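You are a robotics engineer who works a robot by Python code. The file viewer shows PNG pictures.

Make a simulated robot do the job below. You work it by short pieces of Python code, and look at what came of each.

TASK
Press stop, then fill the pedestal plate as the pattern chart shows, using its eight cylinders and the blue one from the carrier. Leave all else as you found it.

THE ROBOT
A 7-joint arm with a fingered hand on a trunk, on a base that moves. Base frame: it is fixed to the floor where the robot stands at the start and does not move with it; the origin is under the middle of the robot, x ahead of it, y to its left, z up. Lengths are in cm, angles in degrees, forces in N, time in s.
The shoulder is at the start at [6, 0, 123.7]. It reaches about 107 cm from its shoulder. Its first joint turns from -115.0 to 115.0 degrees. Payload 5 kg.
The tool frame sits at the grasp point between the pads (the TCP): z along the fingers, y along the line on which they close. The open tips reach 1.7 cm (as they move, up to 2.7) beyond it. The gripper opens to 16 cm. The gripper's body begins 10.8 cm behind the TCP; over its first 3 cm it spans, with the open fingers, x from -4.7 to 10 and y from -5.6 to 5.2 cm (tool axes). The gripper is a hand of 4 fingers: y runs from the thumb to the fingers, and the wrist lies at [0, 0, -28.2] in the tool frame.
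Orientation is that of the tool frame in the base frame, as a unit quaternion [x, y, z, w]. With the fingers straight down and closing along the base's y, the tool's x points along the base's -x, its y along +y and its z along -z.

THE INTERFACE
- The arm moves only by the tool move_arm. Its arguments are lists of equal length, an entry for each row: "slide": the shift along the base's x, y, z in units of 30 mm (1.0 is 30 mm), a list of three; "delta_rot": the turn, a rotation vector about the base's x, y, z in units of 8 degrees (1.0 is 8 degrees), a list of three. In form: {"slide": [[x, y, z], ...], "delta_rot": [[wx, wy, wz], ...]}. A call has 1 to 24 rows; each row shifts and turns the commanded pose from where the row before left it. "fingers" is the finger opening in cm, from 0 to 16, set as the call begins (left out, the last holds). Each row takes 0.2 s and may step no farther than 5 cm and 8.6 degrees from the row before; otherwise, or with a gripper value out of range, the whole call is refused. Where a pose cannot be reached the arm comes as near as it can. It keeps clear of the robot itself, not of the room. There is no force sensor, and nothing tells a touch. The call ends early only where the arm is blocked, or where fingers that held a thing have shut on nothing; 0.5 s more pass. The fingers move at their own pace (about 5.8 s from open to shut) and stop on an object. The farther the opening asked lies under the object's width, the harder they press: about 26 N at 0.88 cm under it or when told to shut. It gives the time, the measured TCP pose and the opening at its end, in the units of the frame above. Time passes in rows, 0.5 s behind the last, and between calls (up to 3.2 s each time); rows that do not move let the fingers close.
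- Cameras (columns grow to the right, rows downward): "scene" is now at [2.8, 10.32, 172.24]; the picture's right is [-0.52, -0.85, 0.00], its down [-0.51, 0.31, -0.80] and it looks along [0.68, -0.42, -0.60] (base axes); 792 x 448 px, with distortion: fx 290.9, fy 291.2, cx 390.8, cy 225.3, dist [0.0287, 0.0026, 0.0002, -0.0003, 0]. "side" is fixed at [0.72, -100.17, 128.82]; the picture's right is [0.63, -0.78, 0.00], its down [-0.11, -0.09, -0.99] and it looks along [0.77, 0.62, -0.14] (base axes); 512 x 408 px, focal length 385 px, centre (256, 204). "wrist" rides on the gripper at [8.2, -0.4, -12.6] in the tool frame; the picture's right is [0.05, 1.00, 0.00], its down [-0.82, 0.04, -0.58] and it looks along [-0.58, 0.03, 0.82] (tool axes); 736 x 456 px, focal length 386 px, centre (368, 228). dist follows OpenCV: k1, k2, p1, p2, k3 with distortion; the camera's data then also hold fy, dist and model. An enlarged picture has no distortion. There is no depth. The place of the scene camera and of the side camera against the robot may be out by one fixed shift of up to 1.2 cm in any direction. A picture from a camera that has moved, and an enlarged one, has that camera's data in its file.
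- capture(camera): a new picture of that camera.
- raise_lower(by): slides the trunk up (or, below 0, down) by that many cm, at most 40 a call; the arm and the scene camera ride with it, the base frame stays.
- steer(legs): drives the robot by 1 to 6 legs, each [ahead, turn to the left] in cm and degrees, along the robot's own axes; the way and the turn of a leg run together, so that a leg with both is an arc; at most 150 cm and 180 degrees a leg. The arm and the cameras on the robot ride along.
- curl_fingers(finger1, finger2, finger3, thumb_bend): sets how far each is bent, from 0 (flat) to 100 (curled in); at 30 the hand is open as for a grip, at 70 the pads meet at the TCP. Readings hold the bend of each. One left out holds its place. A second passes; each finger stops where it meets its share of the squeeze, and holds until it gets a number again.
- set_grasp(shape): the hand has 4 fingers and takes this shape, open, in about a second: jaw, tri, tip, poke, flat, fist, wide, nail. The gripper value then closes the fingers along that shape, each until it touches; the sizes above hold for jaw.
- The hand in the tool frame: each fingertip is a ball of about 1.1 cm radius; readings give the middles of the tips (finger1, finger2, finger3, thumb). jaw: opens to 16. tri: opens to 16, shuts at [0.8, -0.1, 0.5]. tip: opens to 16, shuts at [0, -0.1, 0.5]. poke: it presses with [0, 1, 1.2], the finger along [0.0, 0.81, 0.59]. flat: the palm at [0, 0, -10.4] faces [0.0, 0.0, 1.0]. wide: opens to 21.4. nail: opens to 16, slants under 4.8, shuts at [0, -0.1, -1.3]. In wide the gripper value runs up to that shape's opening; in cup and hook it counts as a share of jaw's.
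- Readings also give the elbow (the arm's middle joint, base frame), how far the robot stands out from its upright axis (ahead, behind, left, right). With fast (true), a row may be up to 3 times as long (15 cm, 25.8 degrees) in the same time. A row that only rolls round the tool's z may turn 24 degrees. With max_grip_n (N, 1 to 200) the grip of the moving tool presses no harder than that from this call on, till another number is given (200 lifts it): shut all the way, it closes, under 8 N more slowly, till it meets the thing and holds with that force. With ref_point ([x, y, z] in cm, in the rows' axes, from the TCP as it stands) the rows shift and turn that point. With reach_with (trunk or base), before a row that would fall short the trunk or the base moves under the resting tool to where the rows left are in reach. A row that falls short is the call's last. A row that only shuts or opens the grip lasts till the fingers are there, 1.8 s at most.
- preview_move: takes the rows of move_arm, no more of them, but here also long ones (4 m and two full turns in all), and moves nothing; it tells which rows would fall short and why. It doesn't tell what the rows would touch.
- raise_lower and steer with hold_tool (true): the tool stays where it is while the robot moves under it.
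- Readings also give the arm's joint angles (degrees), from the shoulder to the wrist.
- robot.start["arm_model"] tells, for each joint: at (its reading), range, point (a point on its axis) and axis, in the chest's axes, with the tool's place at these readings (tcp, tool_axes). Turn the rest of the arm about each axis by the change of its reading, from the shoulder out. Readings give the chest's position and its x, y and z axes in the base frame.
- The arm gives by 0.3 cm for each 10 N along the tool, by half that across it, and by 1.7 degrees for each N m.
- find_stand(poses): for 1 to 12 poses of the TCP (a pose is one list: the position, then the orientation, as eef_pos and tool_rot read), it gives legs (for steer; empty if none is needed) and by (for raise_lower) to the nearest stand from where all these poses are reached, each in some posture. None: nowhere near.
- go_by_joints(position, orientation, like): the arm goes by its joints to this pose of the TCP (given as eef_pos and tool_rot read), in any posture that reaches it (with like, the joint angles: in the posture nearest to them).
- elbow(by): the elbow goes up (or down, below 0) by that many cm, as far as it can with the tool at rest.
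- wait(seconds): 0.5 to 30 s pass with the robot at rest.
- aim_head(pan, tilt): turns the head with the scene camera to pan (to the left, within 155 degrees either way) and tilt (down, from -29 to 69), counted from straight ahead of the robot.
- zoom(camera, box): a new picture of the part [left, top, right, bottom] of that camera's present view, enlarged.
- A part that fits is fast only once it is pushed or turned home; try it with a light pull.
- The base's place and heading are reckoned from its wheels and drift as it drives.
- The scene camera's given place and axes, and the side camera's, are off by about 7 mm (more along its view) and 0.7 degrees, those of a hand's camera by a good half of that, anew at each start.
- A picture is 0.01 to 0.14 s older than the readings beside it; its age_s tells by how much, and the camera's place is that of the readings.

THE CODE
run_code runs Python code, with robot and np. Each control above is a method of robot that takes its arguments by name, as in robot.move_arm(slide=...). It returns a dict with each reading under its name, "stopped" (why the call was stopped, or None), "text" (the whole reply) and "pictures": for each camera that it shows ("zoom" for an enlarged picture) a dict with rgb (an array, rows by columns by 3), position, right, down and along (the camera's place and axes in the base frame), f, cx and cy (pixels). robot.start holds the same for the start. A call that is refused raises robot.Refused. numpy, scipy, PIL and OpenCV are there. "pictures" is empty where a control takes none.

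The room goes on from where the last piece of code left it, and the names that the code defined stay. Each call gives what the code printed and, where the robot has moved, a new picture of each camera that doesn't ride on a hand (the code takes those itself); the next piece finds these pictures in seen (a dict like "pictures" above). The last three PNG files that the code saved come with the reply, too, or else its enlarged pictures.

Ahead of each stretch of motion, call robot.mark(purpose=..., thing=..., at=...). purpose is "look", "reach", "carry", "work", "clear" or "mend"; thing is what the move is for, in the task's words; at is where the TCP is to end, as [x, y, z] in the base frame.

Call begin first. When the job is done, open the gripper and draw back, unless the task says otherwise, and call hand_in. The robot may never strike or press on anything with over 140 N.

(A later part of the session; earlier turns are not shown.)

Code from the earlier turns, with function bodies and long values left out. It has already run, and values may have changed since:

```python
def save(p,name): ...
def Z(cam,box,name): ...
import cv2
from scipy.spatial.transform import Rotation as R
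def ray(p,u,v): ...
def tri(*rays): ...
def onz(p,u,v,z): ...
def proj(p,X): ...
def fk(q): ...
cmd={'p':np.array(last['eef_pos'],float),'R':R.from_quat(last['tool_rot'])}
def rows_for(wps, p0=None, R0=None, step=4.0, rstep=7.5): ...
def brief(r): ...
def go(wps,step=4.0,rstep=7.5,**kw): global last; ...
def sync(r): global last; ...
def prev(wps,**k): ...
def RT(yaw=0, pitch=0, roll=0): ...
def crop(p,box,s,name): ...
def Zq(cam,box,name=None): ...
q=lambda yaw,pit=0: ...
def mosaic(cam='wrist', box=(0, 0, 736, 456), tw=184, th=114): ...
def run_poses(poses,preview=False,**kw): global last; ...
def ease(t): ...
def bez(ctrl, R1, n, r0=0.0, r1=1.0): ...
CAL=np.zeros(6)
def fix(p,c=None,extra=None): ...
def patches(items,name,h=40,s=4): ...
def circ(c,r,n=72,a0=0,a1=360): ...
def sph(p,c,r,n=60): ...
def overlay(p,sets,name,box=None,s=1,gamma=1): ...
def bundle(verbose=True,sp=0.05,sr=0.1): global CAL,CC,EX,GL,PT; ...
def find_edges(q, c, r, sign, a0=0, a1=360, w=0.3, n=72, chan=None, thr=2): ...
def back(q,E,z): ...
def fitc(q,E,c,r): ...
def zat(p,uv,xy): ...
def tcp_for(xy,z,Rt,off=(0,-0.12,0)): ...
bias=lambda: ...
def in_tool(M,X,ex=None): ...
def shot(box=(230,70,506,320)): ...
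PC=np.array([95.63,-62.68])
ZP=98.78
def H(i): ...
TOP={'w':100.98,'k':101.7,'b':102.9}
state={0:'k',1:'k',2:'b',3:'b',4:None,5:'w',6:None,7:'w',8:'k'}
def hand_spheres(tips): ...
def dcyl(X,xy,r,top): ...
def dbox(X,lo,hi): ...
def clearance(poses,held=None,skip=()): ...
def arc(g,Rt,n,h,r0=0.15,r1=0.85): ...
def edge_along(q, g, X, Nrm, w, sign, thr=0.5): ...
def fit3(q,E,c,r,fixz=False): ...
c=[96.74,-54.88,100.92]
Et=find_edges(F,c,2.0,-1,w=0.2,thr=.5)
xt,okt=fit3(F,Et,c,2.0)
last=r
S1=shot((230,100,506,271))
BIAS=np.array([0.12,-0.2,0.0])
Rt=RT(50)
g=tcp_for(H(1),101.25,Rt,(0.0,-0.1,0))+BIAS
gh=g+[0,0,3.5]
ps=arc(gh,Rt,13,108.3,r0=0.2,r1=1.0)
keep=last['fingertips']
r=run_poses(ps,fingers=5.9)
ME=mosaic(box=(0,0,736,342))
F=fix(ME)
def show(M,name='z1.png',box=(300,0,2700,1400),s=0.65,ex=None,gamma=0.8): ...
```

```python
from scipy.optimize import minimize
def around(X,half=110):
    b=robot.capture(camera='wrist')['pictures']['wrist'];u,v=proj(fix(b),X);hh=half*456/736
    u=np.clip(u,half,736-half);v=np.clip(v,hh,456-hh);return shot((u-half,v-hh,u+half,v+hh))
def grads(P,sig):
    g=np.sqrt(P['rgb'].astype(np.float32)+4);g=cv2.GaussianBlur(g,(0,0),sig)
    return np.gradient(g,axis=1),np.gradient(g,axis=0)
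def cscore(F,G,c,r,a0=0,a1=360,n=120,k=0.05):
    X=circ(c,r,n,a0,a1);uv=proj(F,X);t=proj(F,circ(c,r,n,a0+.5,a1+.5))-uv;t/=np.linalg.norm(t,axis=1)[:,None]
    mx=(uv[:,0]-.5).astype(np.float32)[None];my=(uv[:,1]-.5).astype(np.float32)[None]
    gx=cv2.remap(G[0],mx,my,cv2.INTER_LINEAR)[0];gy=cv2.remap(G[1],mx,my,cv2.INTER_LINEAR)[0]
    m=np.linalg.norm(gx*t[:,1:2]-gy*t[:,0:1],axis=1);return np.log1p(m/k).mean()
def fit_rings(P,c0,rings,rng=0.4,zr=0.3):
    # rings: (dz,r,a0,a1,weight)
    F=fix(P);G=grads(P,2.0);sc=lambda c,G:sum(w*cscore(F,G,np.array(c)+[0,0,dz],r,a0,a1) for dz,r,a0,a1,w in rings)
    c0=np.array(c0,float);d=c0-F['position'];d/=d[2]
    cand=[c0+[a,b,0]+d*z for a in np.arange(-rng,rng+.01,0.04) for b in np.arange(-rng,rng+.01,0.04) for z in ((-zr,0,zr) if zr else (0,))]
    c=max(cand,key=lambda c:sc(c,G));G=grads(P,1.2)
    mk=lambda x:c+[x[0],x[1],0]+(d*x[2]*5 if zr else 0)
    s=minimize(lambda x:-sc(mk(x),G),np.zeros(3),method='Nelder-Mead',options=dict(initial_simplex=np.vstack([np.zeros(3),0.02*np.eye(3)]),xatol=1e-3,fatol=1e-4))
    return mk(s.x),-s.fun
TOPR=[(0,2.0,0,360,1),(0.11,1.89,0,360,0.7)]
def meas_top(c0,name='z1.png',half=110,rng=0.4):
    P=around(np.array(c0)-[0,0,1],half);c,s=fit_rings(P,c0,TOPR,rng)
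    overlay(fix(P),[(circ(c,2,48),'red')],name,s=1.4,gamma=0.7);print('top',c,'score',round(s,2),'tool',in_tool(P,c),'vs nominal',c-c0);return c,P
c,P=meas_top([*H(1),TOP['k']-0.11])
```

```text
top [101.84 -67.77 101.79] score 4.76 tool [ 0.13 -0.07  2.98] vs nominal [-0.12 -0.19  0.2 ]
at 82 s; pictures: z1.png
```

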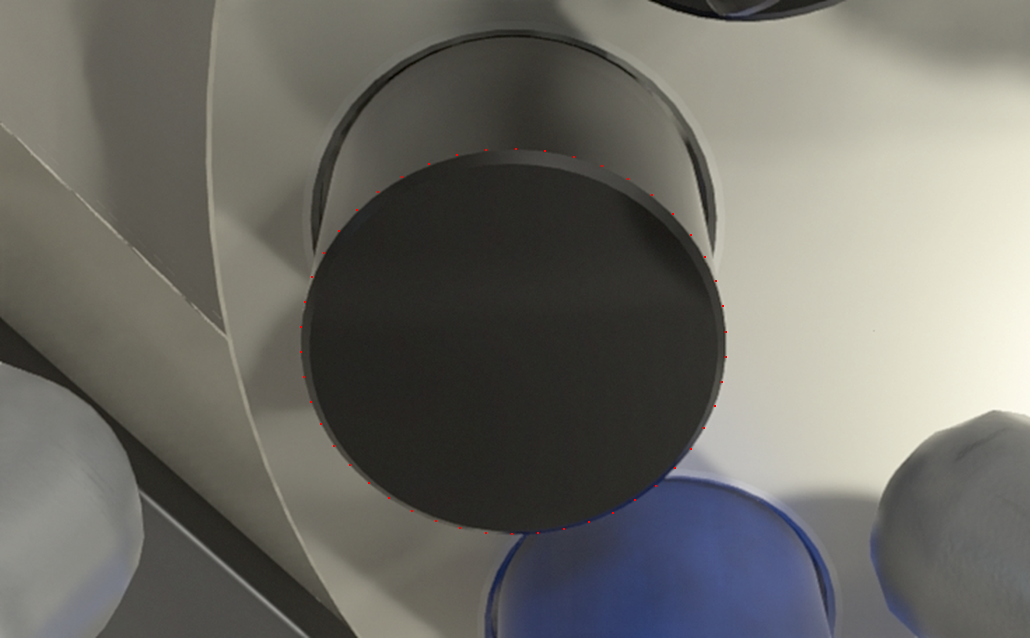

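```python
TOP['k']=101.85;TOP['b']=103.05
def grasp(tool_c,want=(0,-0.15,-0.35),n=5):
    d=cmd['R'].apply(np.array(tool_c)-want);g=cmd['p']+d
    if np.linalg.norm(d)>0.6:
        run_poses(bez([[g[0],g[1],(g[2]+cmd['p'][2])/2],g],None,n))
    return run_poses([(g,cmd['R'])]*3,fingers=2.6,max_grip_n=10)
r=grasp(in_tool(P,c))
c,P=meas_top([*H(1),TOP['k']-0.11])
Zq('side',[320,200,460,300],'z2.png');zpick=cmd['p'][2]
```

```text
{'stopped': None, 'time_s': 83.5, 'eef_pos': [101.62, -67.76, 101.41], 'tool_rot': [-0.423, 0.906, 0.0, 0.0], 'gripper_width': 6.01, 'joint angles': [3.0, 42.1, -2.9, 84.3, -14.6, 62.9, -164.3], 'elbow': [68.13, -63.51, 149.56]}
tips [[3.03, 12.43, -1.48], [0.04, 3.97, 0.62], [-2.96, 12.44, -1.51], [0.08, -4.38, 0.38]] cmd [101.85 -67.76 101.42]
{'stopped': None, 'time_s': 85.2, 'eef_pos': [101.64, -67.76, 101.36], 'tool_rot': [-0.423, 0.906, 0.0, 0.0], 'gripper_width': 3.73, 'joint angles': [3.0, 42.1, -2.9, 84.3, -14.5, 62.9, -164.2], 'elbow': [68.13, -63.51, 149.56]}
tips [[3.01, 10.33, 0.17], [0.01, 2.69, 0.57], [-3.02, 10.05, 0.21], [0.01, -3.13, 0.4]] cmd [101.85 -67.76 101.42]
top [101.85 -67.9  101.67] score 4.11 tool [-0.02 -0.25 -0.31] vs nominal [-0.1  -0.32 -0.07]
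at 85 s; pictures: scene, side, z1.png, z2.png
```

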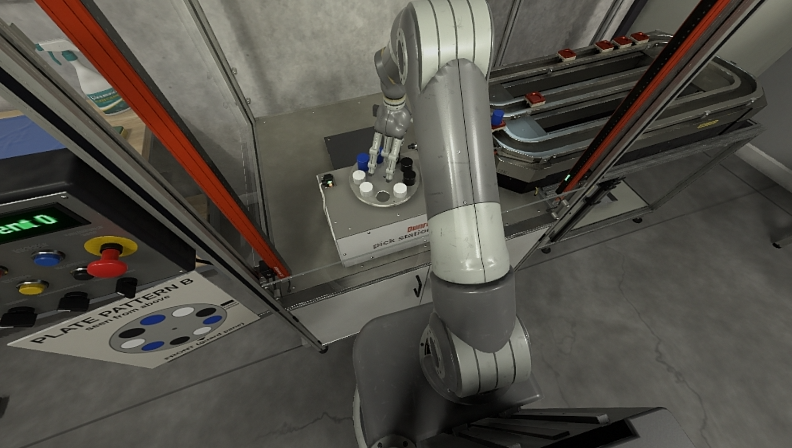

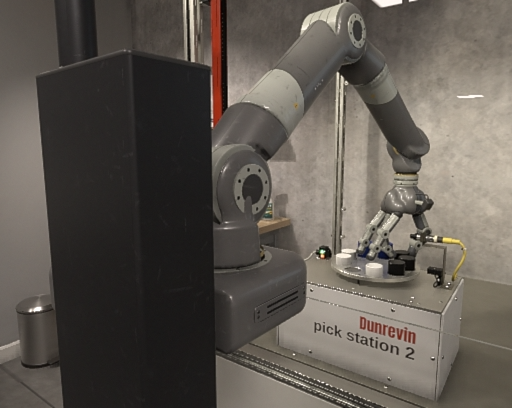

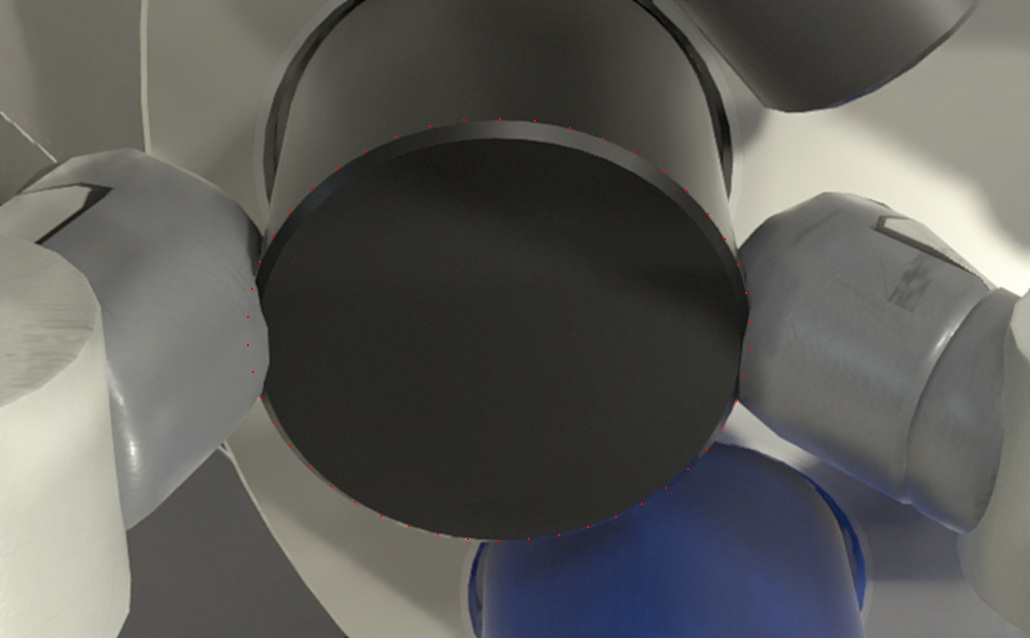

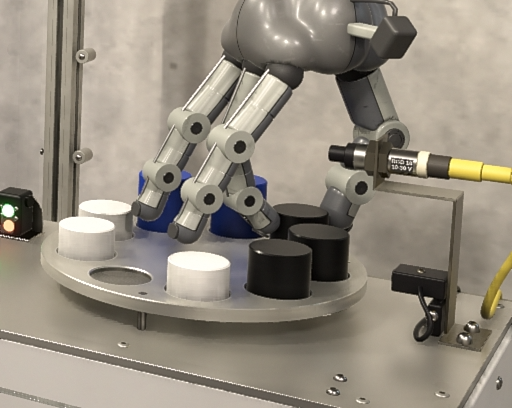

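```python
state[1]=None
Rt=RT(58);g=np.array([87.88,-60.17,zpick+0.95])
ps=arc(g,Rt,14,105.6,r0=0.3)
m=clearance(ps,held=(3.0,0.45));run_poses(ps,preview=True)
LEN={'w':2.3,'k':3.1,'b':4.3}
def meas_place(i,col,name='z1.png',half=135):
    tcp=np.array(last['eef_pos']);Rm=R.from_quat(last['tool_rot']);t0=tcp+Rm.apply([0,-0.2,0])+[0,0,HELD]
    P=around(t0-[0,0,0.55*(t0[2]-ZP)],half);F=fix(P)
    az=np.degrees(np.arctan2(*(F['position']-t0)[1::-1]))
    t,st=fit_rings(P,t0,TOPR,0.3)
    b,sb=fit_rings(P,t-[0,0,LEN[col]],[(0,2.0,az-70,az+70,1)],0.16,0)
    h,sh=fit_rings(P,[*H(i),ZP],[(0,2.22,az-85,az+85,0.7),(-0.12,2.1,az-80,az+80,1)],0.36,0)
    h3,_=fit_rings(P,h,[(0,2.22,az-85,az+85,0.7),(-0.12,2.1,az-80,az+80,1)],0.04,0.1)
    overlay(F,[(circ(t,2,48),'red'),(circ(b,2,24,az-70,az+70),'cyan'),(circ(h,2.22,48),'lime')],name,s=1.6,gamma=0.7)
    print('top',t,round(st,2),'tool',in_tool(P,t),'\nbottom',b,round(sb,2),'\nhole',h,round(sh,2),'free z',h3,'\nhole-bottom',h-b,'hole-top',h-t);return t,b,h
HELD=0.31
if m>0.6:
    robot.mark(purpose='carry',thing='black cylinder to the front-left pocket of the plate',at=[*H(6),zpick])
    r=run_poses(ps)
    t,b,h=meas_place(6,'k')
    Zq('side',[320,230,400,290],'z2.png');
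```

```text
clear [('held-0', 0.57), ('held-7', 0.82), ('hand-4', 1.18), ('hand-7', 1.31), ('held-5', 1.41)]
14 max step 1.648856520346285 1.2836750026832717 every row is in reach
fingertips at the last pose, as now bent (base frame): [[77.3, -57.2, 102.3], [85.4, -58.7, 101.8], [80.7, -52.2, 102.2], [90.3, -61.8, 102.0]]
at 85 s; pictures: scene, side
```

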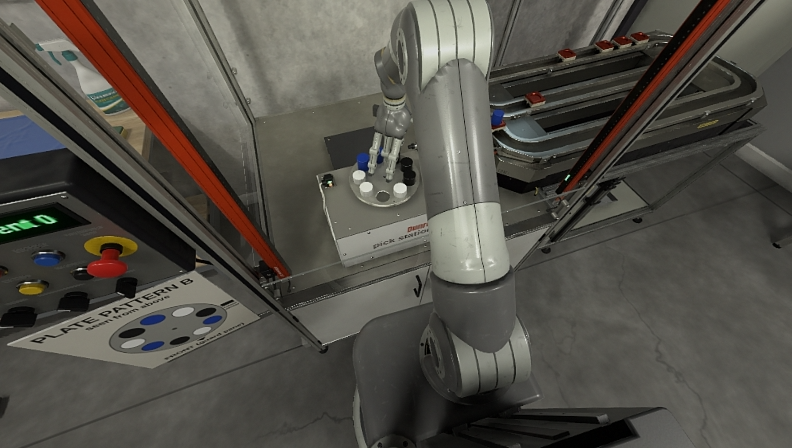

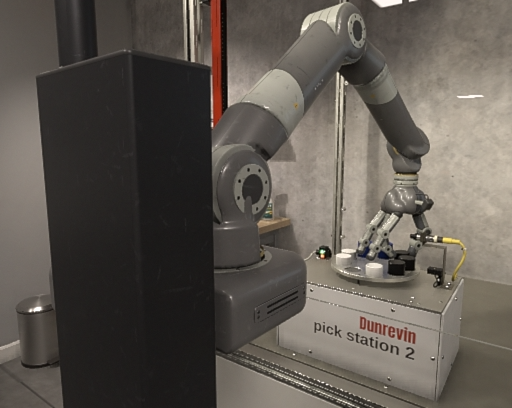

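```python
def arc2(g,Rt,n,h,mid,r0=0.15,r1=0.85):
    a=cmd['p'];g=np.array(g,float)
    return bez([[a[0],a[1],(a[2]+h)/2],[a[0],a[1],h],[mid[0],mid[1],h],[g[0],g[1],h],[g[0],g[1],(g[2]+h)/2],g],Rt,n,r0,r1)
ps=arc2(g,Rt,14,106.3,PC+[0.5,1.2],r0=0.3)
m=clearance(ps,held=(3.0,0.45))
if m>0.8:
    robot.mark(purpose='carry',thing='black cylinder to the front-left pocket of the plate',at=[*H(6),zpick])
    r=run_poses(ps)
    t,b,h=meas_place(6,'k')
    Zq('side',[320,230,400,290],'z2.png');
```

```text
clear [('held-0', 1.03), ('hand-4', 1.18), ('held-2', 1.26), ('held-5', 1.27), ('hand-7', 1.32)]
{'stopped': None, 'time_s': 88.5, 'eef_pos': [87.63, -60.15, 102.43], 'tool_rot': [-0.485, 0.875, 0.0, 0.0], 'gripper_width': 3.73, 'joint angles': [-1.3, 24.2, 1.3, 114.2, -13.4, 48.4, -158.3], 'elbow': [58.73, -61.44, 157.32]}
tips [[2.96, 9.5, 0.51], [0.01, 2.69, 0.57], [-2.98, 9.72, 0.39], [0.01, -3.13, 0.4]] cmd [ 87.88 -60.17 102.37]
top [ 87.79 -60.02 102.73] 4.91 tool [-0.2  -0.07 -0.3 ] 
bottom [ 87.82 -60.05  99.63] 2.54 
hole [ 88.   -60.1   98.78] 4.87 free z [ 88.04 -60.05  98.58] 
hole-bottom [ 0.19 -0.05 -0.85] hole-top [ 0.21 -0.08 -3.95]
at 89 s; pictures: scene, side, z1.png, z2.png
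```

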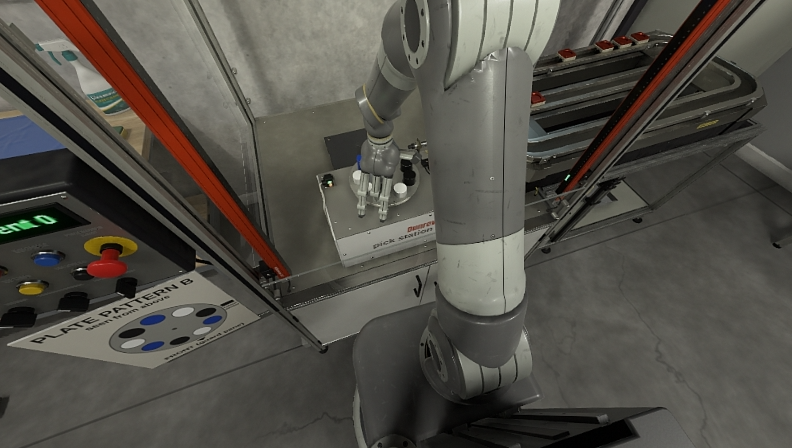

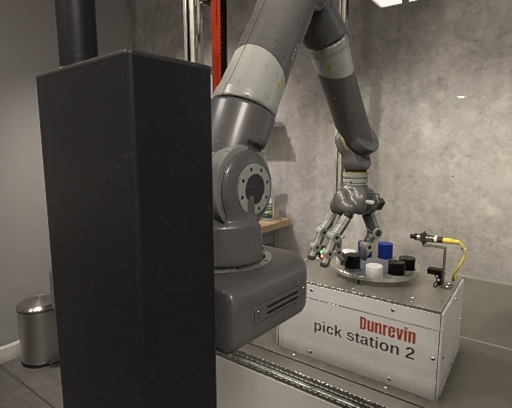

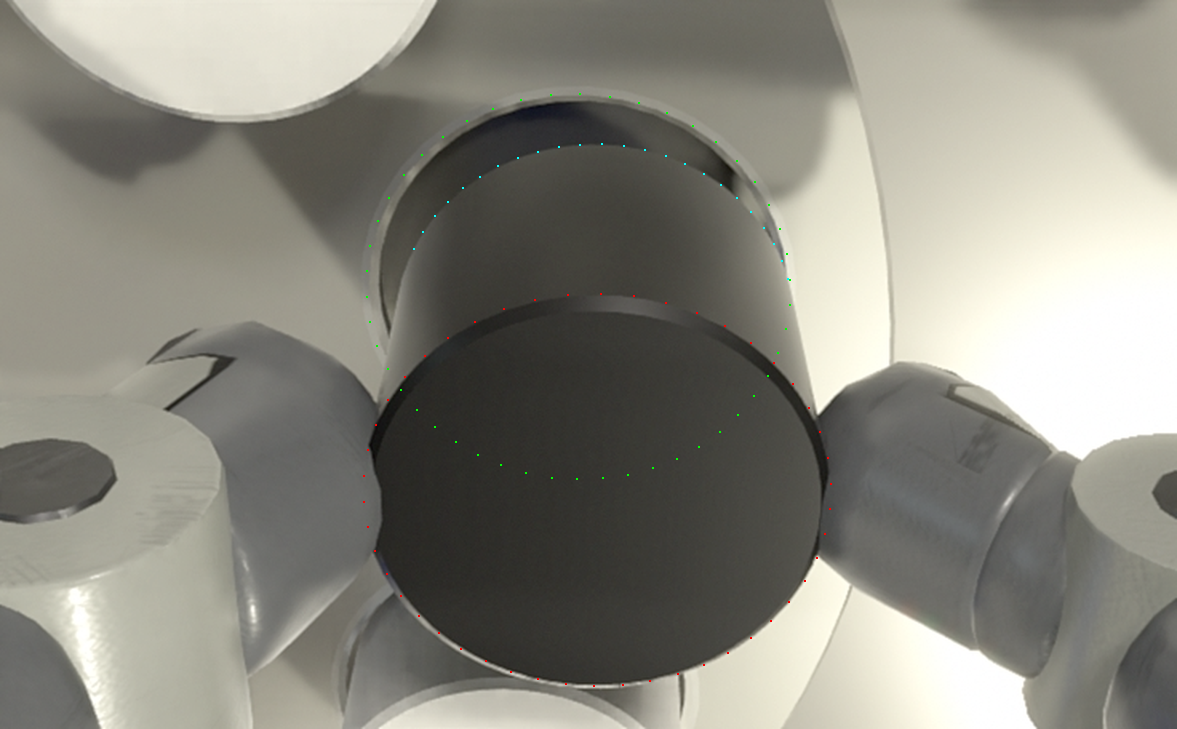

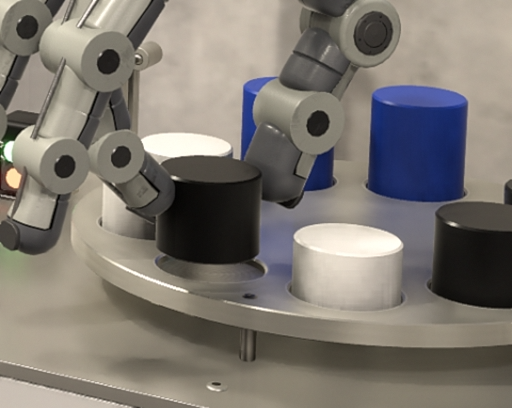

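```python
def seat(dxy,dz):
    a=cmd['p'].copy();d=np.array([dxy[0],dxy[1],0])
    return run_poses([(a+d*f+[0,0,-dz*e],cmd['R']) for f,e in ((0.7,0.08),(1,0.25),(1,0.5),(1,0.78),(1,1))])
r=seat((0.2,-0.06),1.05)
c,P=meas_top([*H(6),TOP['k']-0.11],half=135)
Zq('side',[320,230,400,290],'z2.png');
```

```text
{'stopped': None, 'time_s': 89.9, 'eef_pos': [87.94, -60.24, 101.46], 'tool_rot': [-0.486, 0.874, 0.002, 0.0], 'gripper_width': 3.73, 'joint angles': [-2.7, 25.4, -0.4, 114.0, -11.9, 47.2, -159.0], 'elbow': [59.43, -61.05, 156.6]}
tips [[2.96, 9.5, 0.51], [0.01, 2.69, 0.57], [-2.98, 9.72, 0.39], [-0.04, -3.06, 0.31]] cmd [ 88.08 -60.23 101.32]
top [ 88.09 -60.18 101.6 ] score 4.72 tool [-0.13 -0.09 -0.14] vs nominal [ 0.07  0.06 -0.14]
at 90 s; pictures: scene, side, z1.png, z2.png
```

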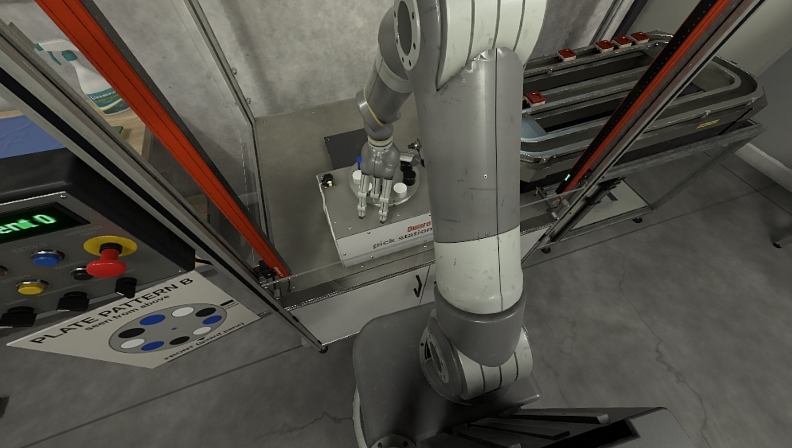

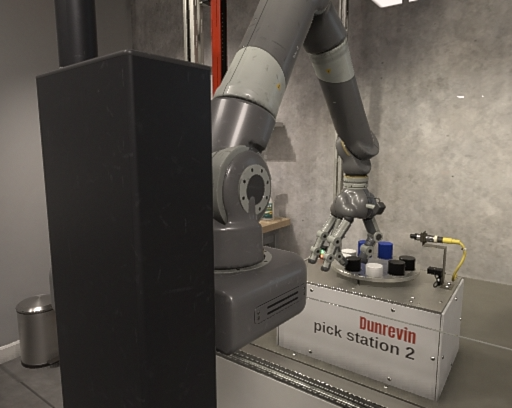

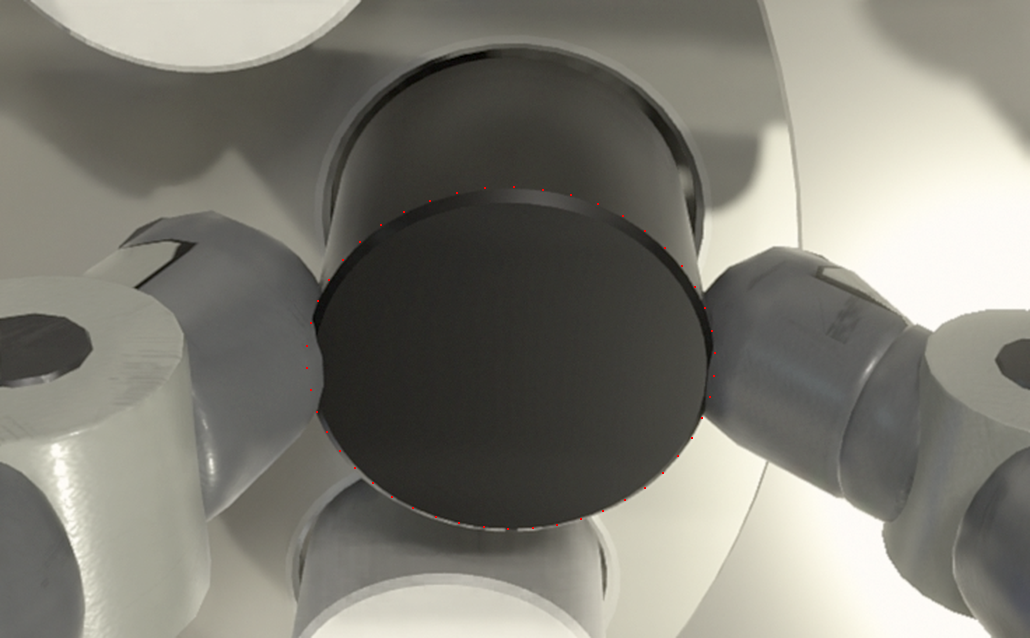

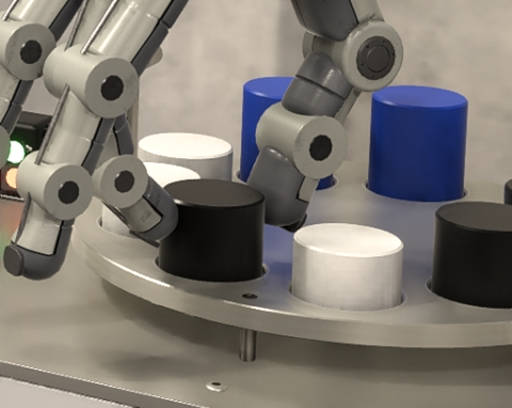

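```python
def release(what,i,col):
    robot.mark(purpose='clear',thing=what,at=cmd['p'].tolist())
    r=run_poses([(cmd['p'].copy(),cmd['R'])],fingers=5.9);state[i]=col;return r
r=release('black cylinder in the front-left pocket',6,'k')
BIAS=np.array([0.05,-0.15,0.0])
Rt=RT(40);g=tcp_for(H(5),100.85,Rt,(0.0,-0.15,0))+BIAS
ps=arc(g,Rt,11,106.6,0.25,0.75)
m=clearance(ps);run_poses(ps,preview=True)
if m>0.5 and r['gripper_width']>5.3:
    robot.mark(purpose='reach',thing='white cylinder at the left front of the plate',at=g.tolist())
    r=run_poses(ps)
    c,P=meas_top([*H(5),TOP['w']-0.11],half=150)
    Zq('side',[320,230,400,290],'z2.png');
```

```text
{'stopped': None, 'time_s': 91.4, 'eef_pos': [87.93, -60.16, 101.32], 'tool_rot': [-0.486, 0.874, 0.002, 0.0], 'gripper_width': 5.9, 'joint angles': [-2.6, 25.5, -0.4, 114.1, -11.9, 47.1, -159.0], 'elbow': [59.46, -61.28, 156.64]}
tips [[3.0, 12.44, -1.36], [-0.04, 3.95, 0.65], [-3.07, 11.83, -0.88], [0.02, -4.18, 0.34]] cmd [ 88.08 -60.23 101.32]
clear [('hand-6', 0.74), ('hand-5', 0.8), ('hand-7', 1.55), ('hand-4', 2.03), ('hand-8', 2.94)]
11 max step 1.287654692973621 4.063861758076637 every row is in reach
fingertips at the last pose, as now bent (base frame): [[80.8, -48.3, 102.3], [88.5, -52.8, 100.3], [85.8, -44.9, 101.8], [93.8, -59.1, 100.5]]
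{'stopped': None, 'time_s': 94.3, 'eef_pos': [90.99, -55.89, 100.75], 'tool_rot': [-0.342, 0.94, 0.0, -0.001], 'gripper_width': 5.89, 'joint angles': [-8.9, 29.9, -2.3, 107.4, -11.5, 49.9, -138.0], 'elbow': [61.51, -58.62, 155.29]}
tips [[2.94, 12.59, -1.53], [-0.04, 3.95, 0.65], [-3.06, 12.47, -1.5], [0.02, -4.18, 0.34]] cmd [ 91.32 -55.95 100.85]
top [ 91.4  -56.04 101.05] score 4.22 tool [-0.22 -0.38 -0.3 ] vs nominal [ 0.03 -0.13  0.18]
at 94 s; pictures: scene, side, z1.png, z2.png
```

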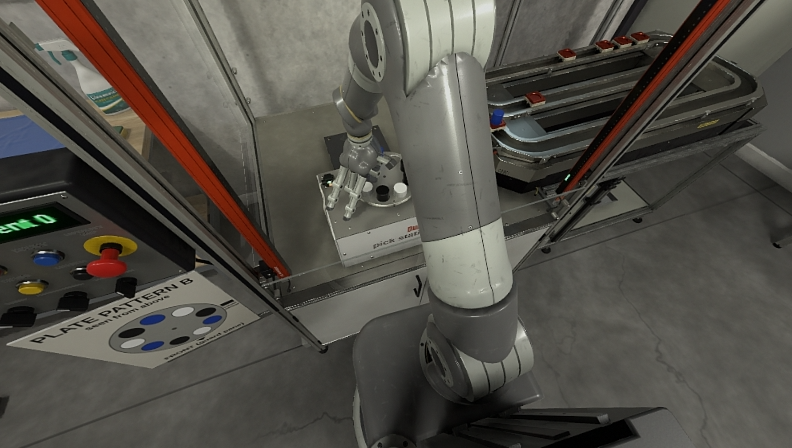

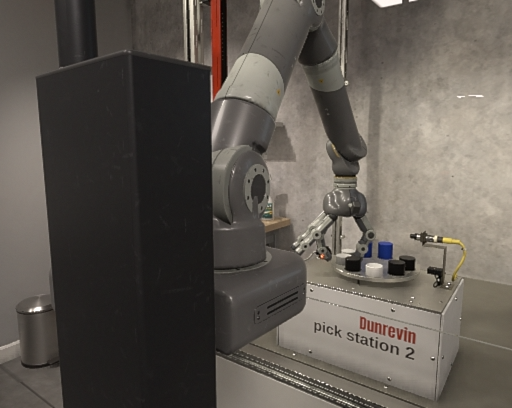

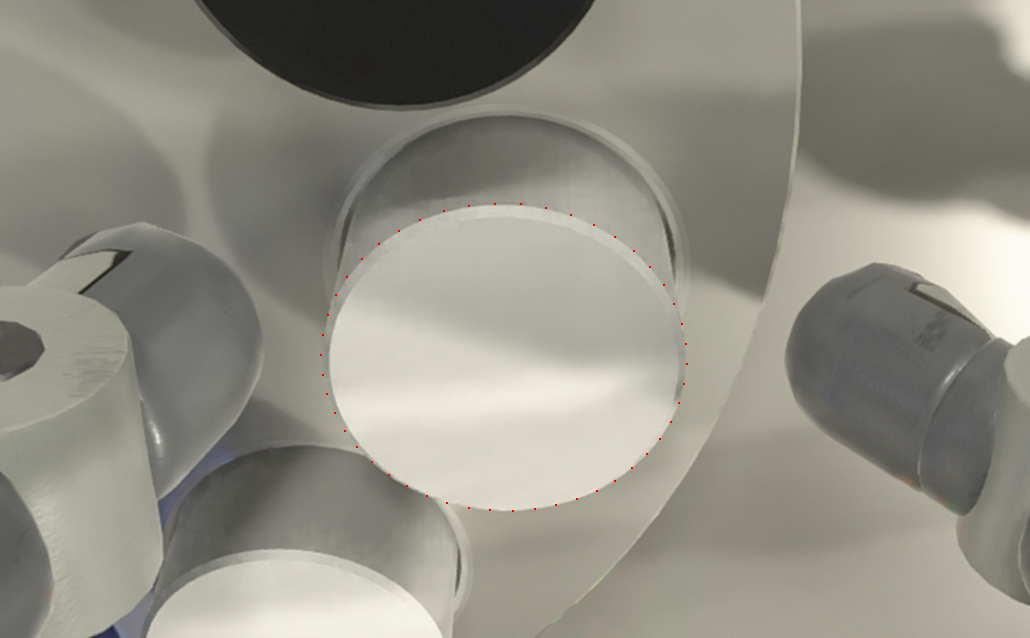

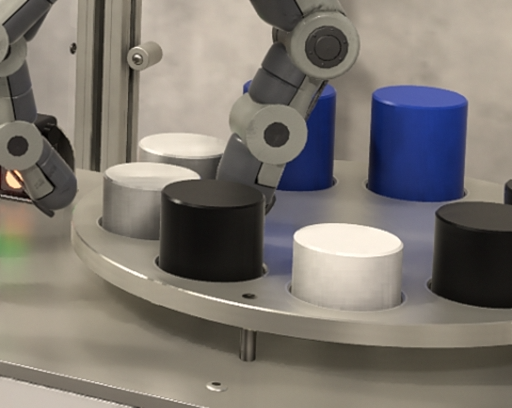

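```python
def grasp_here(tool_c,k=0.85,wz=None):
    e=np.array(tool_c)-[0,-0.15,tool_c[2] if wz is None else wz];g=cmd['p']+cmd['R'].apply(e)*k
    return run_poses([(g,cmd['R'])]*2,fingers=2.6,max_grip_n=10)
r=grasp_here(in_tool(P,c),wz=-0.33)
c,P=meas_top([*H(5),TOP['w']-0.11],half=135);zpick=cmd['p'][2];tc=in_tool(P,c)
state[5]=None
Rt=RT(50);g=np.array([101.85,-67.76,zpick+0.95])+Rt.apply([-0.02-tc[0],-0.22-tc[1],0])
ps=arc2(g,Rt,15,106.3,PC+[0.5,0.5],r0=0.3)
m=clearance(ps,held=(2.2,0.45));run_poses(ps,preview=True)
```

```text
{'stopped': None, 'time_s': 95.1, 'eef_pos': [91.33, -55.9, 100.82], 'tool_rot': [-0.342, 0.94, 0.0, -0.001], 'gripper_width': 3.74, 'joint angles': [-8.8, 30.2, -2.3, 106.9, -11.5, 50.2, -138.2], 'elbow': [61.7, -58.46, 155.17]}
tips [[3.03, 12.37, -1.38], [0.03, 2.89, 0.6], [-2.99, 12.5, -1.36], [0.04, -3.09, 0.36]] cmd [ 91.59 -55.97 100.83]
top [ 91.4  -56.03 100.97] score 4.28 tool [ 0.03 -0.15 -0.15] vs nominal [ 0.03 -0.12  0.1 ]
clear [('hand-6', 0.59), ('held-2', 0.96), ('held-4', 1.07), ('held-0', 1.22), ('held-6', 1.44)]
15 max step 1.703098140703692 1.5098644850711036 every row is in reach
fingertips at the last pose, as now bent (base frame): [[90.2, -62.0, 103.2], [99.5, -65.9, 101.2], [94.1, -57.4, 103.2], [104.1, -69.7, 101.4]]
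at 95 s; pictures: scene, side, z1.png
```

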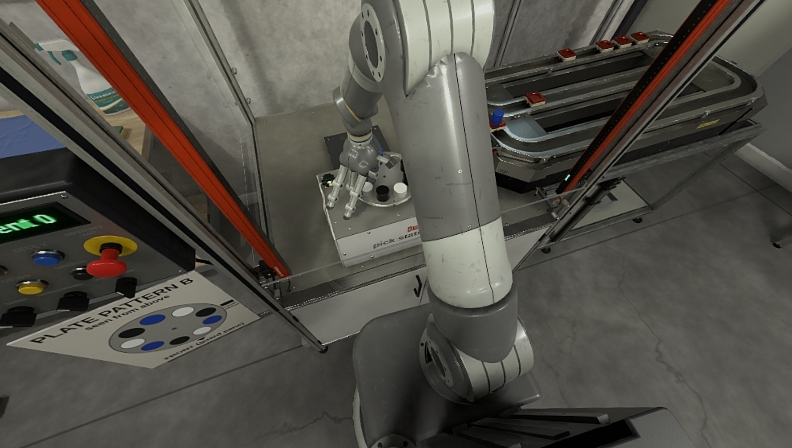

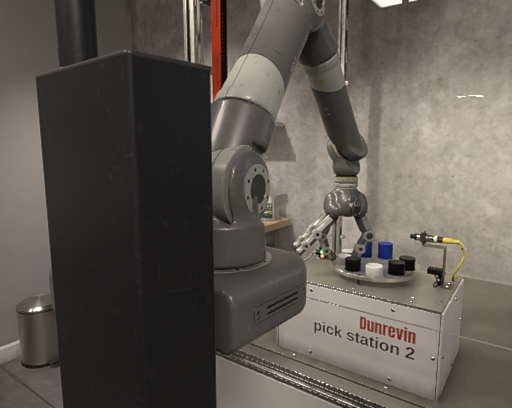

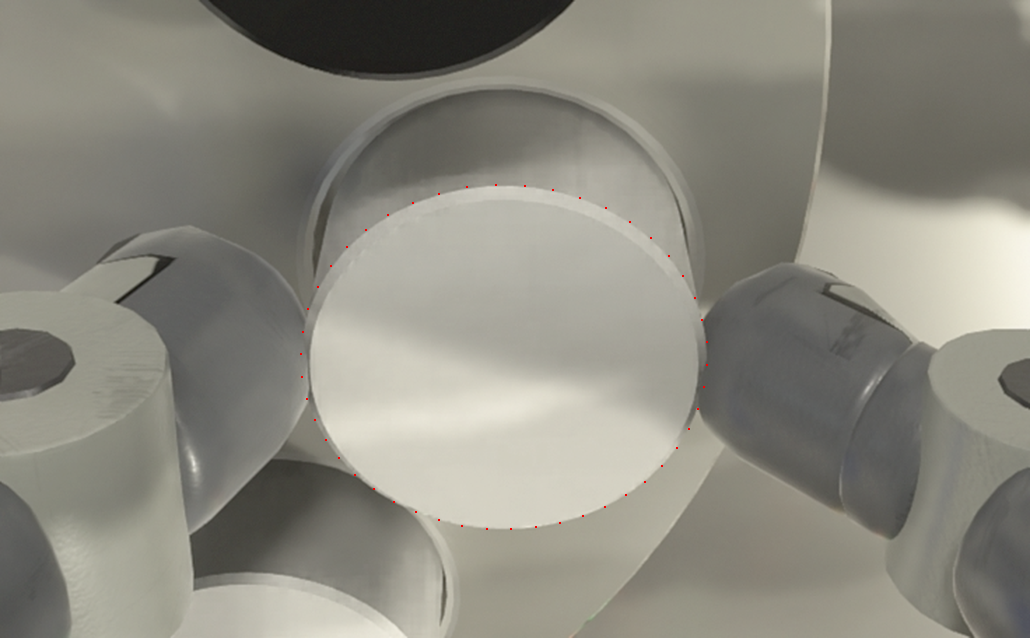

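```python
keep=last['fingertips'];last['fingertips']=[[3,9.6,0.4],keep[1],[-3,9.6,0.4],keep[3]];m=clearance(ps,held=(2.3,0.45));last['fingertips']=keep
HELD=0.2
if m>0.6:
    robot.mark(purpose='carry',thing='white cylinder to the back-right pocket of the plate',at=[*H(1),zpick])
    r=run_poses(ps)
    t,b,h=meas_place(1,'w')
    Zq('side',[345,215,445,290],'z2.png');
```

```text
clear [('held-2', 0.96), ('held-4', 1.05), ('held-0', 1.22), ('hand-4', 1.43), ('held-6', 1.44)]
{'stopped': None, 'time_s': 98.5, 'eef_pos': [101.73, -67.67, 101.72], 'tool_rot': [-0.423, 0.906, -0.001, 0.001], 'gripper_width': 3.74, 'joint angles': [3.7, 41.6, -1.8, 84.4, -15.6, 63.0, -163.5], 'elbow': [67.82, -64.01, 150.13]}
tips [[3.0, 9.48, 0.45], [0.07, 2.8, 0.57], [-2.94, 10.85, -0.15], [0.0, -3.0, 0.41]] cmd [101.94 -67.77 101.78]
top [101.9  -67.95 102.  ] 4.71 tool [ 0.11 -0.31 -0.28] 
bottom [101.91 -67.94  99.7 ] 2.79 
hole [102.23 -67.54  98.78] 3.46 free z [102.18 -67.6   99.  ] 
hole-bottom [ 0.32  0.4  -0.92] hole-top [ 0.34  0.41 -3.22]
at 98 s; pictures: scene, side, z1.png, z2.png
```

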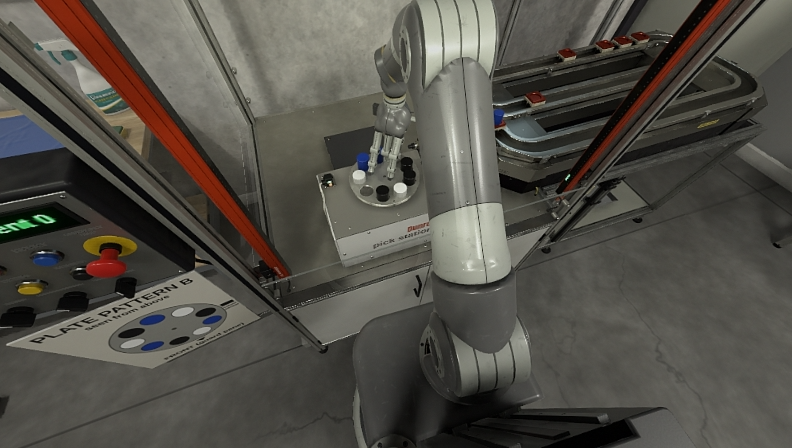

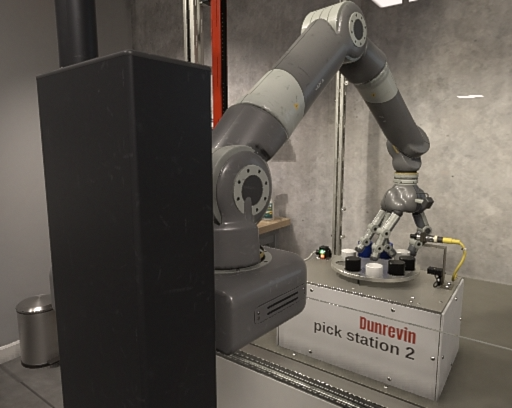

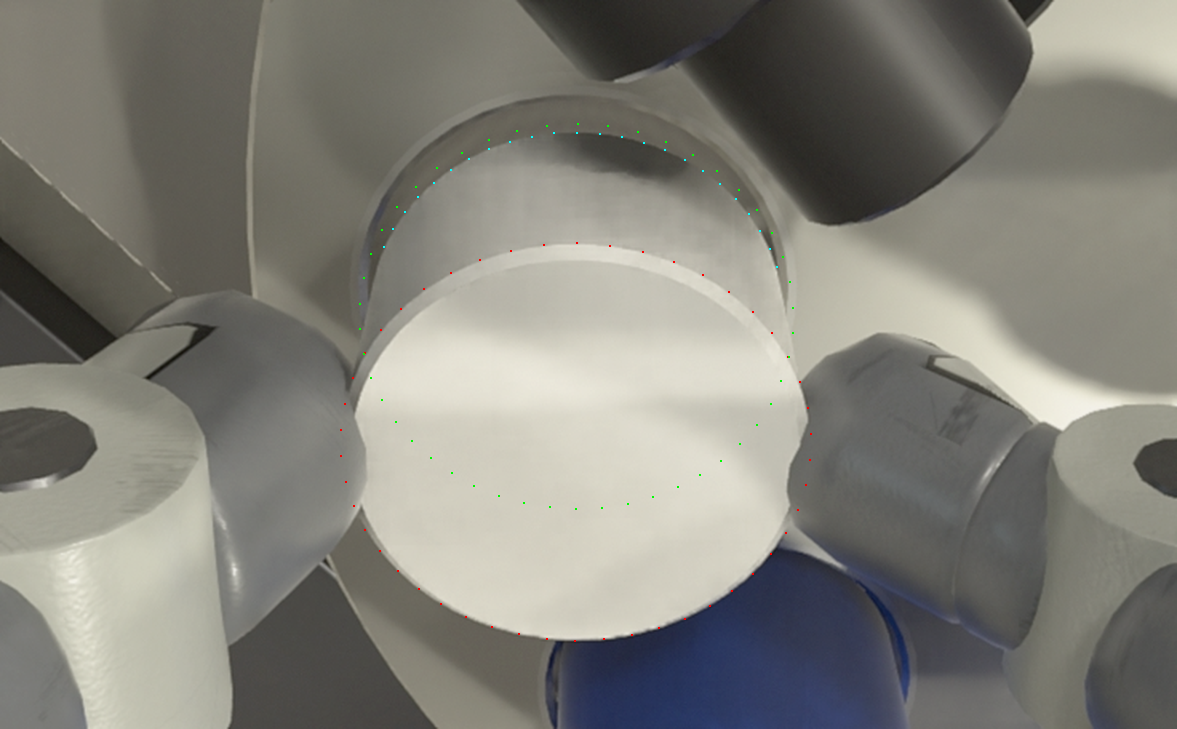

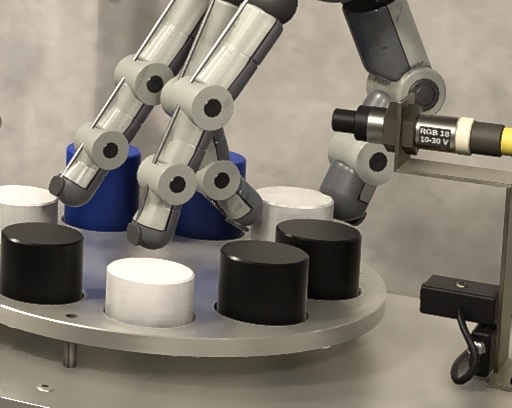

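```python
def meas_place(i,col,name='z1.png',half=135,h0=None,rng=0.24):
    tcp=np.array(last['eef_pos']);Rm=R.from_quat(last['tool_rot']);t0=tcp+Rm.apply([0,-0.2,0])+[0,0,HELD]
    P=around(t0-[0,0,0.55*(t0[2]-ZP)],half);F=fix(P)
    az=np.degrees(np.arctan2(*(F['position']-t0)[1::-1]))
    t,st=fit_rings(P,t0,TOPR,0.3)
    b,sb=fit_rings(P,t-[0,0,LEN[col]],[(0,2.0,az-70,az+70,1)],0.16,0)
    h0=b[:2]+0.08*np.array([np.cos(np.radians(az)),np.sin(np.radians(az))]) if h0 is None else h0
    h,sh=fit_rings(P,[*h0,ZP],[(0,2.22,az-85,az+85,0.7),(-0.12,2.1,az-80,az+80,1)],rng,0)
    h3,_=fit_rings(P,h,[(0,2.22,az-85,az+85,0.7),(-0.12,2.1,az-80,az+80,1)],0.04,0.1)
    overlay(F,[(circ(t,2,48),'red'),(circ(b,2,24,az-70,az+70),'cyan'),(circ(h,2.22,48),'lime')],name,s=1.6,gamma=0.7)
    print('top',t,round(st,2),'tool',in_tool(P,t),'\nbottom',b,round(sb,2),'\nhole',h,round(sh,2),'free z',h3,'\nhole-bottom',h-b,'hole-top',h-t);return t,b,h
t,b,h=meas_place(1,'w')
```

```text
top [101.9  -67.95 102.  ] 4.79 tool [ 0.1  -0.31 -0.28] 
bottom [101.92 -67.94  99.7 ] 2.83 
hole [102.08 -67.87  98.78] 3.65 free z [102.08 -67.87  98.79] 
hole-bottom [ 0.16  0.07 -0.92] hole-top [ 0.18  0.07 -3.22]
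at 98 s; pictures: z1.png
```

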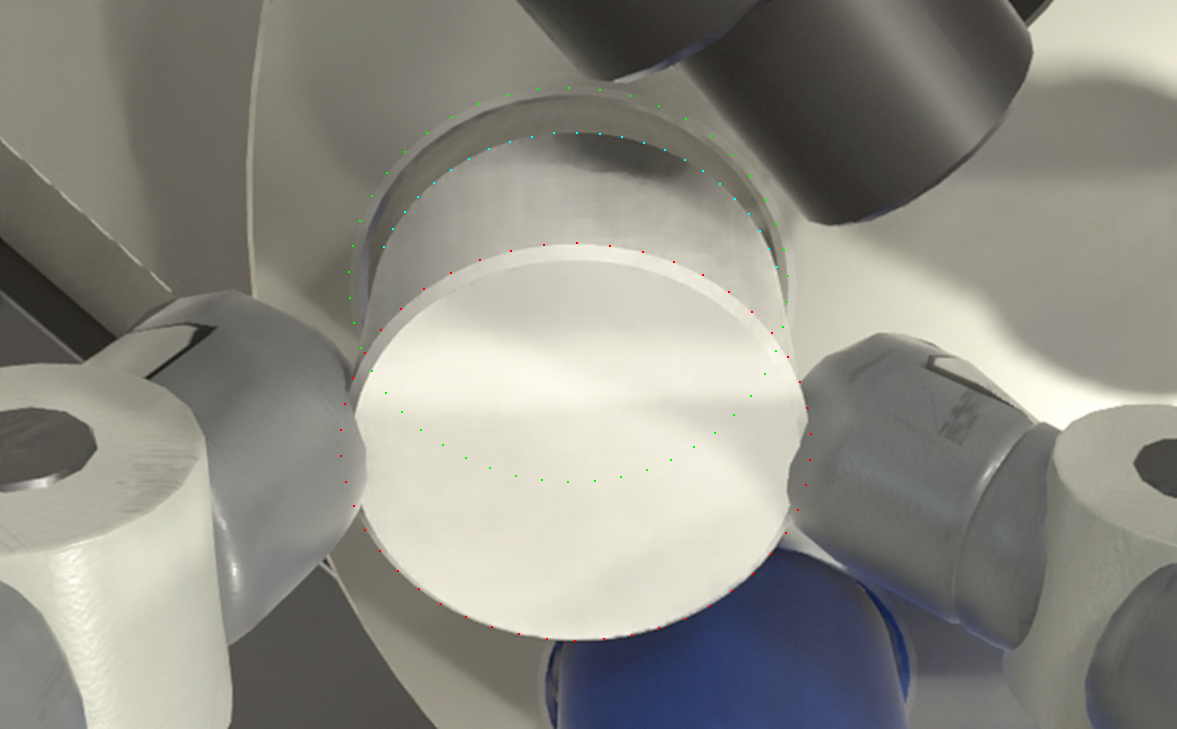

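```python
P=around([*H(1),ZP+0.3],80);F=fix(P);az=230
for ro,dz in ((2.22,-.12),(2.25,-.15),(2.25,-.1),(2.28,-.15)):
    for ri in (2.08,2.1,2.13):
        rg=[(0,ro,az-95,az+95,0.7),(dz,ri,az-85,az+85,1)]
        hh,s=fit_rings(P,[*h[:2],ZP],rg,0.12,0);print(ro,dz,ri,hh,round(s,2))
HR=lambda az:[(0,2.25,az-90,az+90,0.7),(-0.15,2.1,az-82,az+82,1)]
hh,s=fit_rings(P,[*h[:2],ZP],HR(az),0.12,0.2);print(hh,s)
overlay(F,[(circ(hh,2.25,48),'lime'),(circ(hh-[0,0,.15],2.1,48),'red')],'z1.png',s=1.6)
```

```text
2.22 -0.12 2.08 [102.07 -67.88  98.78] 2.25
2.22 -0.12 2.1 [102.09 -67.87  98.78] 2.64
2.22 -0.12 2.13 [102.1  -67.84  98.78] 2.88
2.25 -0.15 2.08 [102.05 -67.75  98.78] 2.05
2.25 -0.15 2.1 [102.12 -67.86  98.78] 2.28
2.25 -0.15 2.13 [102.12 -67.83  98.78] 2.68
2.25 -0.1 2.08 [102.05 -67.84  98.78] 2.43
2.25 -0.1 2.1 [102.12 -67.87  98.78] 2.14
2.25 -0.1 2.13 [102.11 -67.84  98.78] 2.57
2.28 -0.15 2.08 [102.16 -67.88  98.78] 2.01
2.28 -0.15 2.1 [102.07 -67.8   98.78] 2.44
2.28 -0.15 2.13 [102.11 -67.83  98.78] 2.28
[102.12 -67.87  98.8 ] 2.3286442706911057
at 98 s; pictures: z1.png
```

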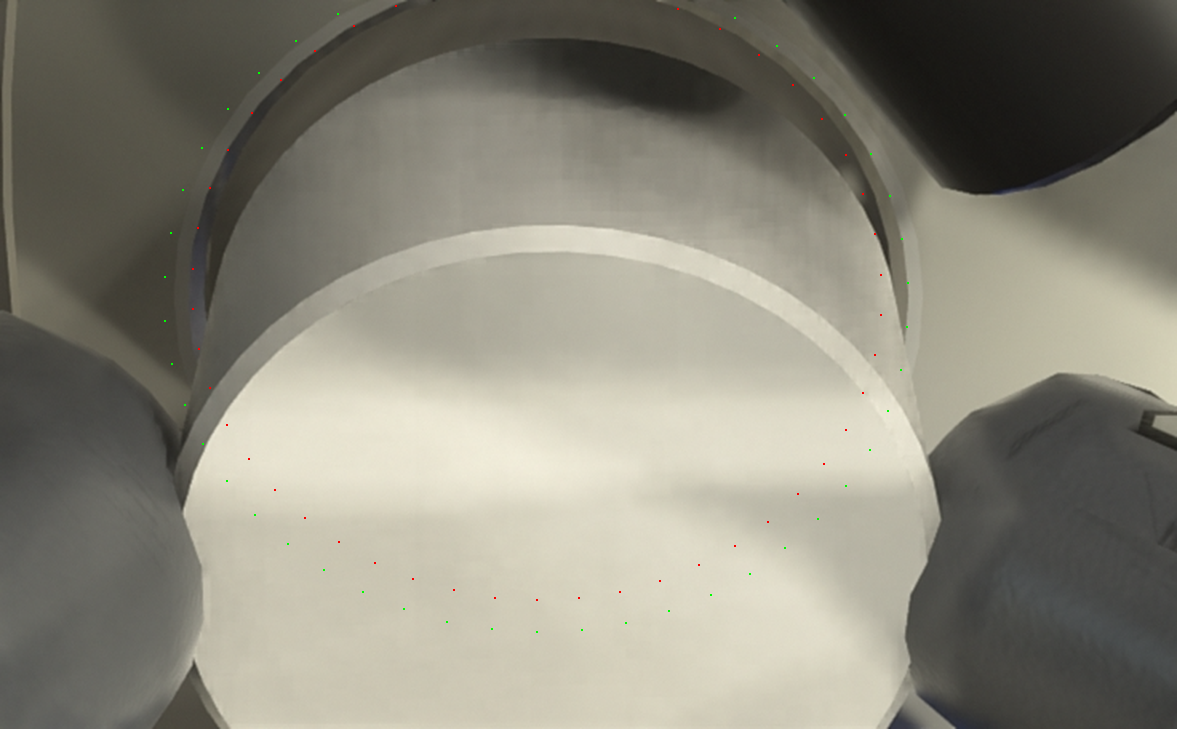

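```python
HR=lambda az:[(0,2.25,az-90,az+90,1),(-0.04,2.17,az-85,az+85,1),(-0.15,2.1,az-75,az+75,0.5)]
def meas_place(i,col,name='z1.png',half=135,h0=None,rng=0.2):
    tcp=np.array(last['eef_pos']);Rm=R.from_quat(last['tool_rot']);t0=tcp+Rm.apply([0,-0.2,0])+[0,0,HELD]
    P=around(t0-[0,0,0.55*(t0[2]-ZP)],half);F=fix(P)
    az=np.degrees(np.arctan2(*(F['position']-t0)[1::-1]))
    t,st=fit_rings(P,t0,TOPR,0.3)
    b,sb=fit_rings(P,t-[0,0,LEN[col]],[(0,2.0,az-70,az+70,1)],0.16,0)
    h0=b[:2]+0.05*np.array([np.cos(np.radians(az)),np.sin(np.radians(az))]) if h0 is None else h0
    h,sh=fit_rings(P,[*h0,ZP+0.05],HR(az),rng,0)
    h3,_=fit_rings(P,h,HR(az),0.04,0.1)
    overlay(F,[(circ(t,2,48),'red'),(circ(b,2,24,az-70,az+70),'cyan'),(circ(h,2.25,48),'lime')],name,s=1.6,gamma=0.7)
    print('top',t,round(st,2),'tool',in_tool(P,t),'\nbottom',b,round(sb,2),'\nhole',h,round(sh,2),'free z',h3,'\nhole-bottom',h-b,'hole-top',h-t);return t,b,h
t,b,h=meas_place(1,'w')
```

```text
top [101.89 -67.95 102.01] 4.74 tool [ 0.11 -0.31 -0.29] 
bottom [101.91 -67.94  99.71] 2.8 
hole [102.11 -67.85  98.83] 4.55 free z [102.17 -67.75  98.46] 
hole-bottom [ 0.2   0.09 -0.88] hole-top [ 0.22  0.1  -3.18]
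at 98 s; pictures: z1.png
```

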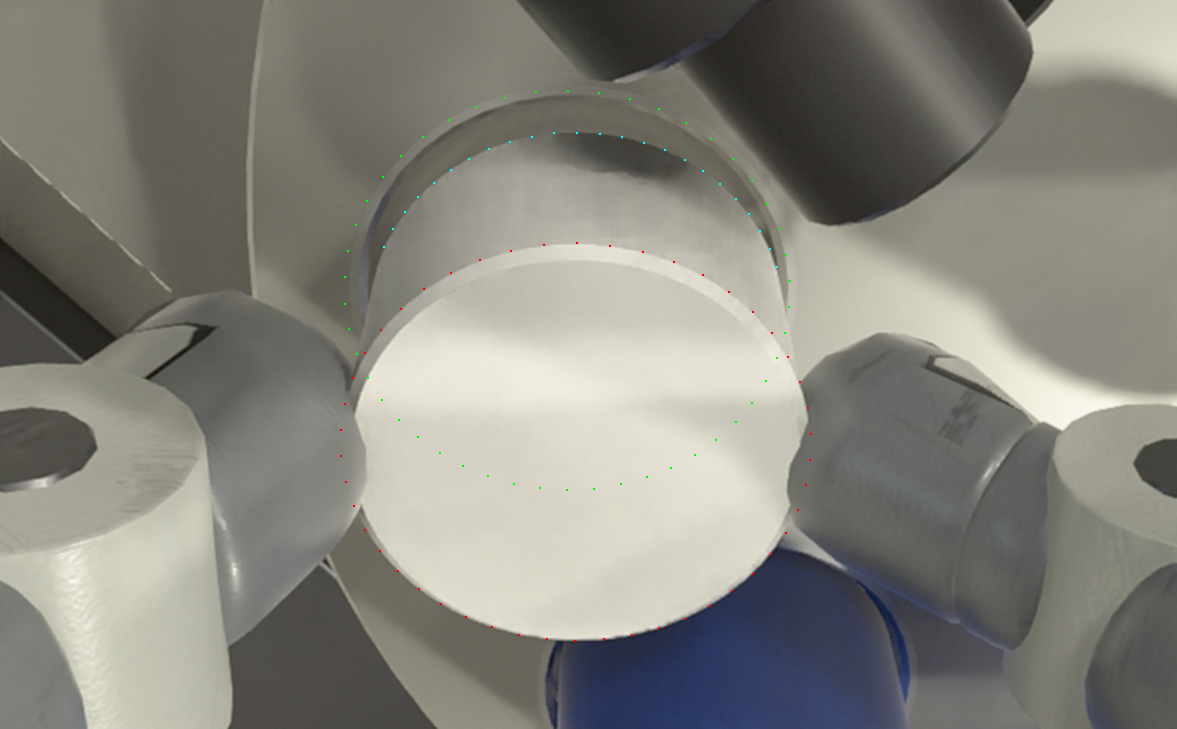

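```python
r=seat((0.11,0.08),1.05)
c,P=meas_top([102.0,-67.85,TOP['w']-0.11],half=135)
Zq('side',[345,215,445,290],'z2.png');
```

```text
{'stopped': None, 'time_s': 99.7, 'eef_pos': [101.84, -67.73, 100.73], 'tool_rot': [-0.423, 0.906, -0.001, 0.001], 'gripper_width': 3.74, 'joint angles': [3.7, 42.5, -1.7, 84.5, -15.3, 61.8, -163.0], 'elbow': [67.87, -64.07, 149.62]}
tips [[3.0, 9.48, 0.45], [0.07, 2.8, 0.57], [-2.94, 10.85, -0.15], [0.0, -3.0, 0.41]] cmd [102.05 -67.69 100.73]
top [101.88 -67.71 101.1 ] score 4.63 tool [-0.04 -0.02 -0.37] vs nominal [-0.12  0.14  0.23]
at 100 s; pictures: scene, side, z1.png, z2.png
```

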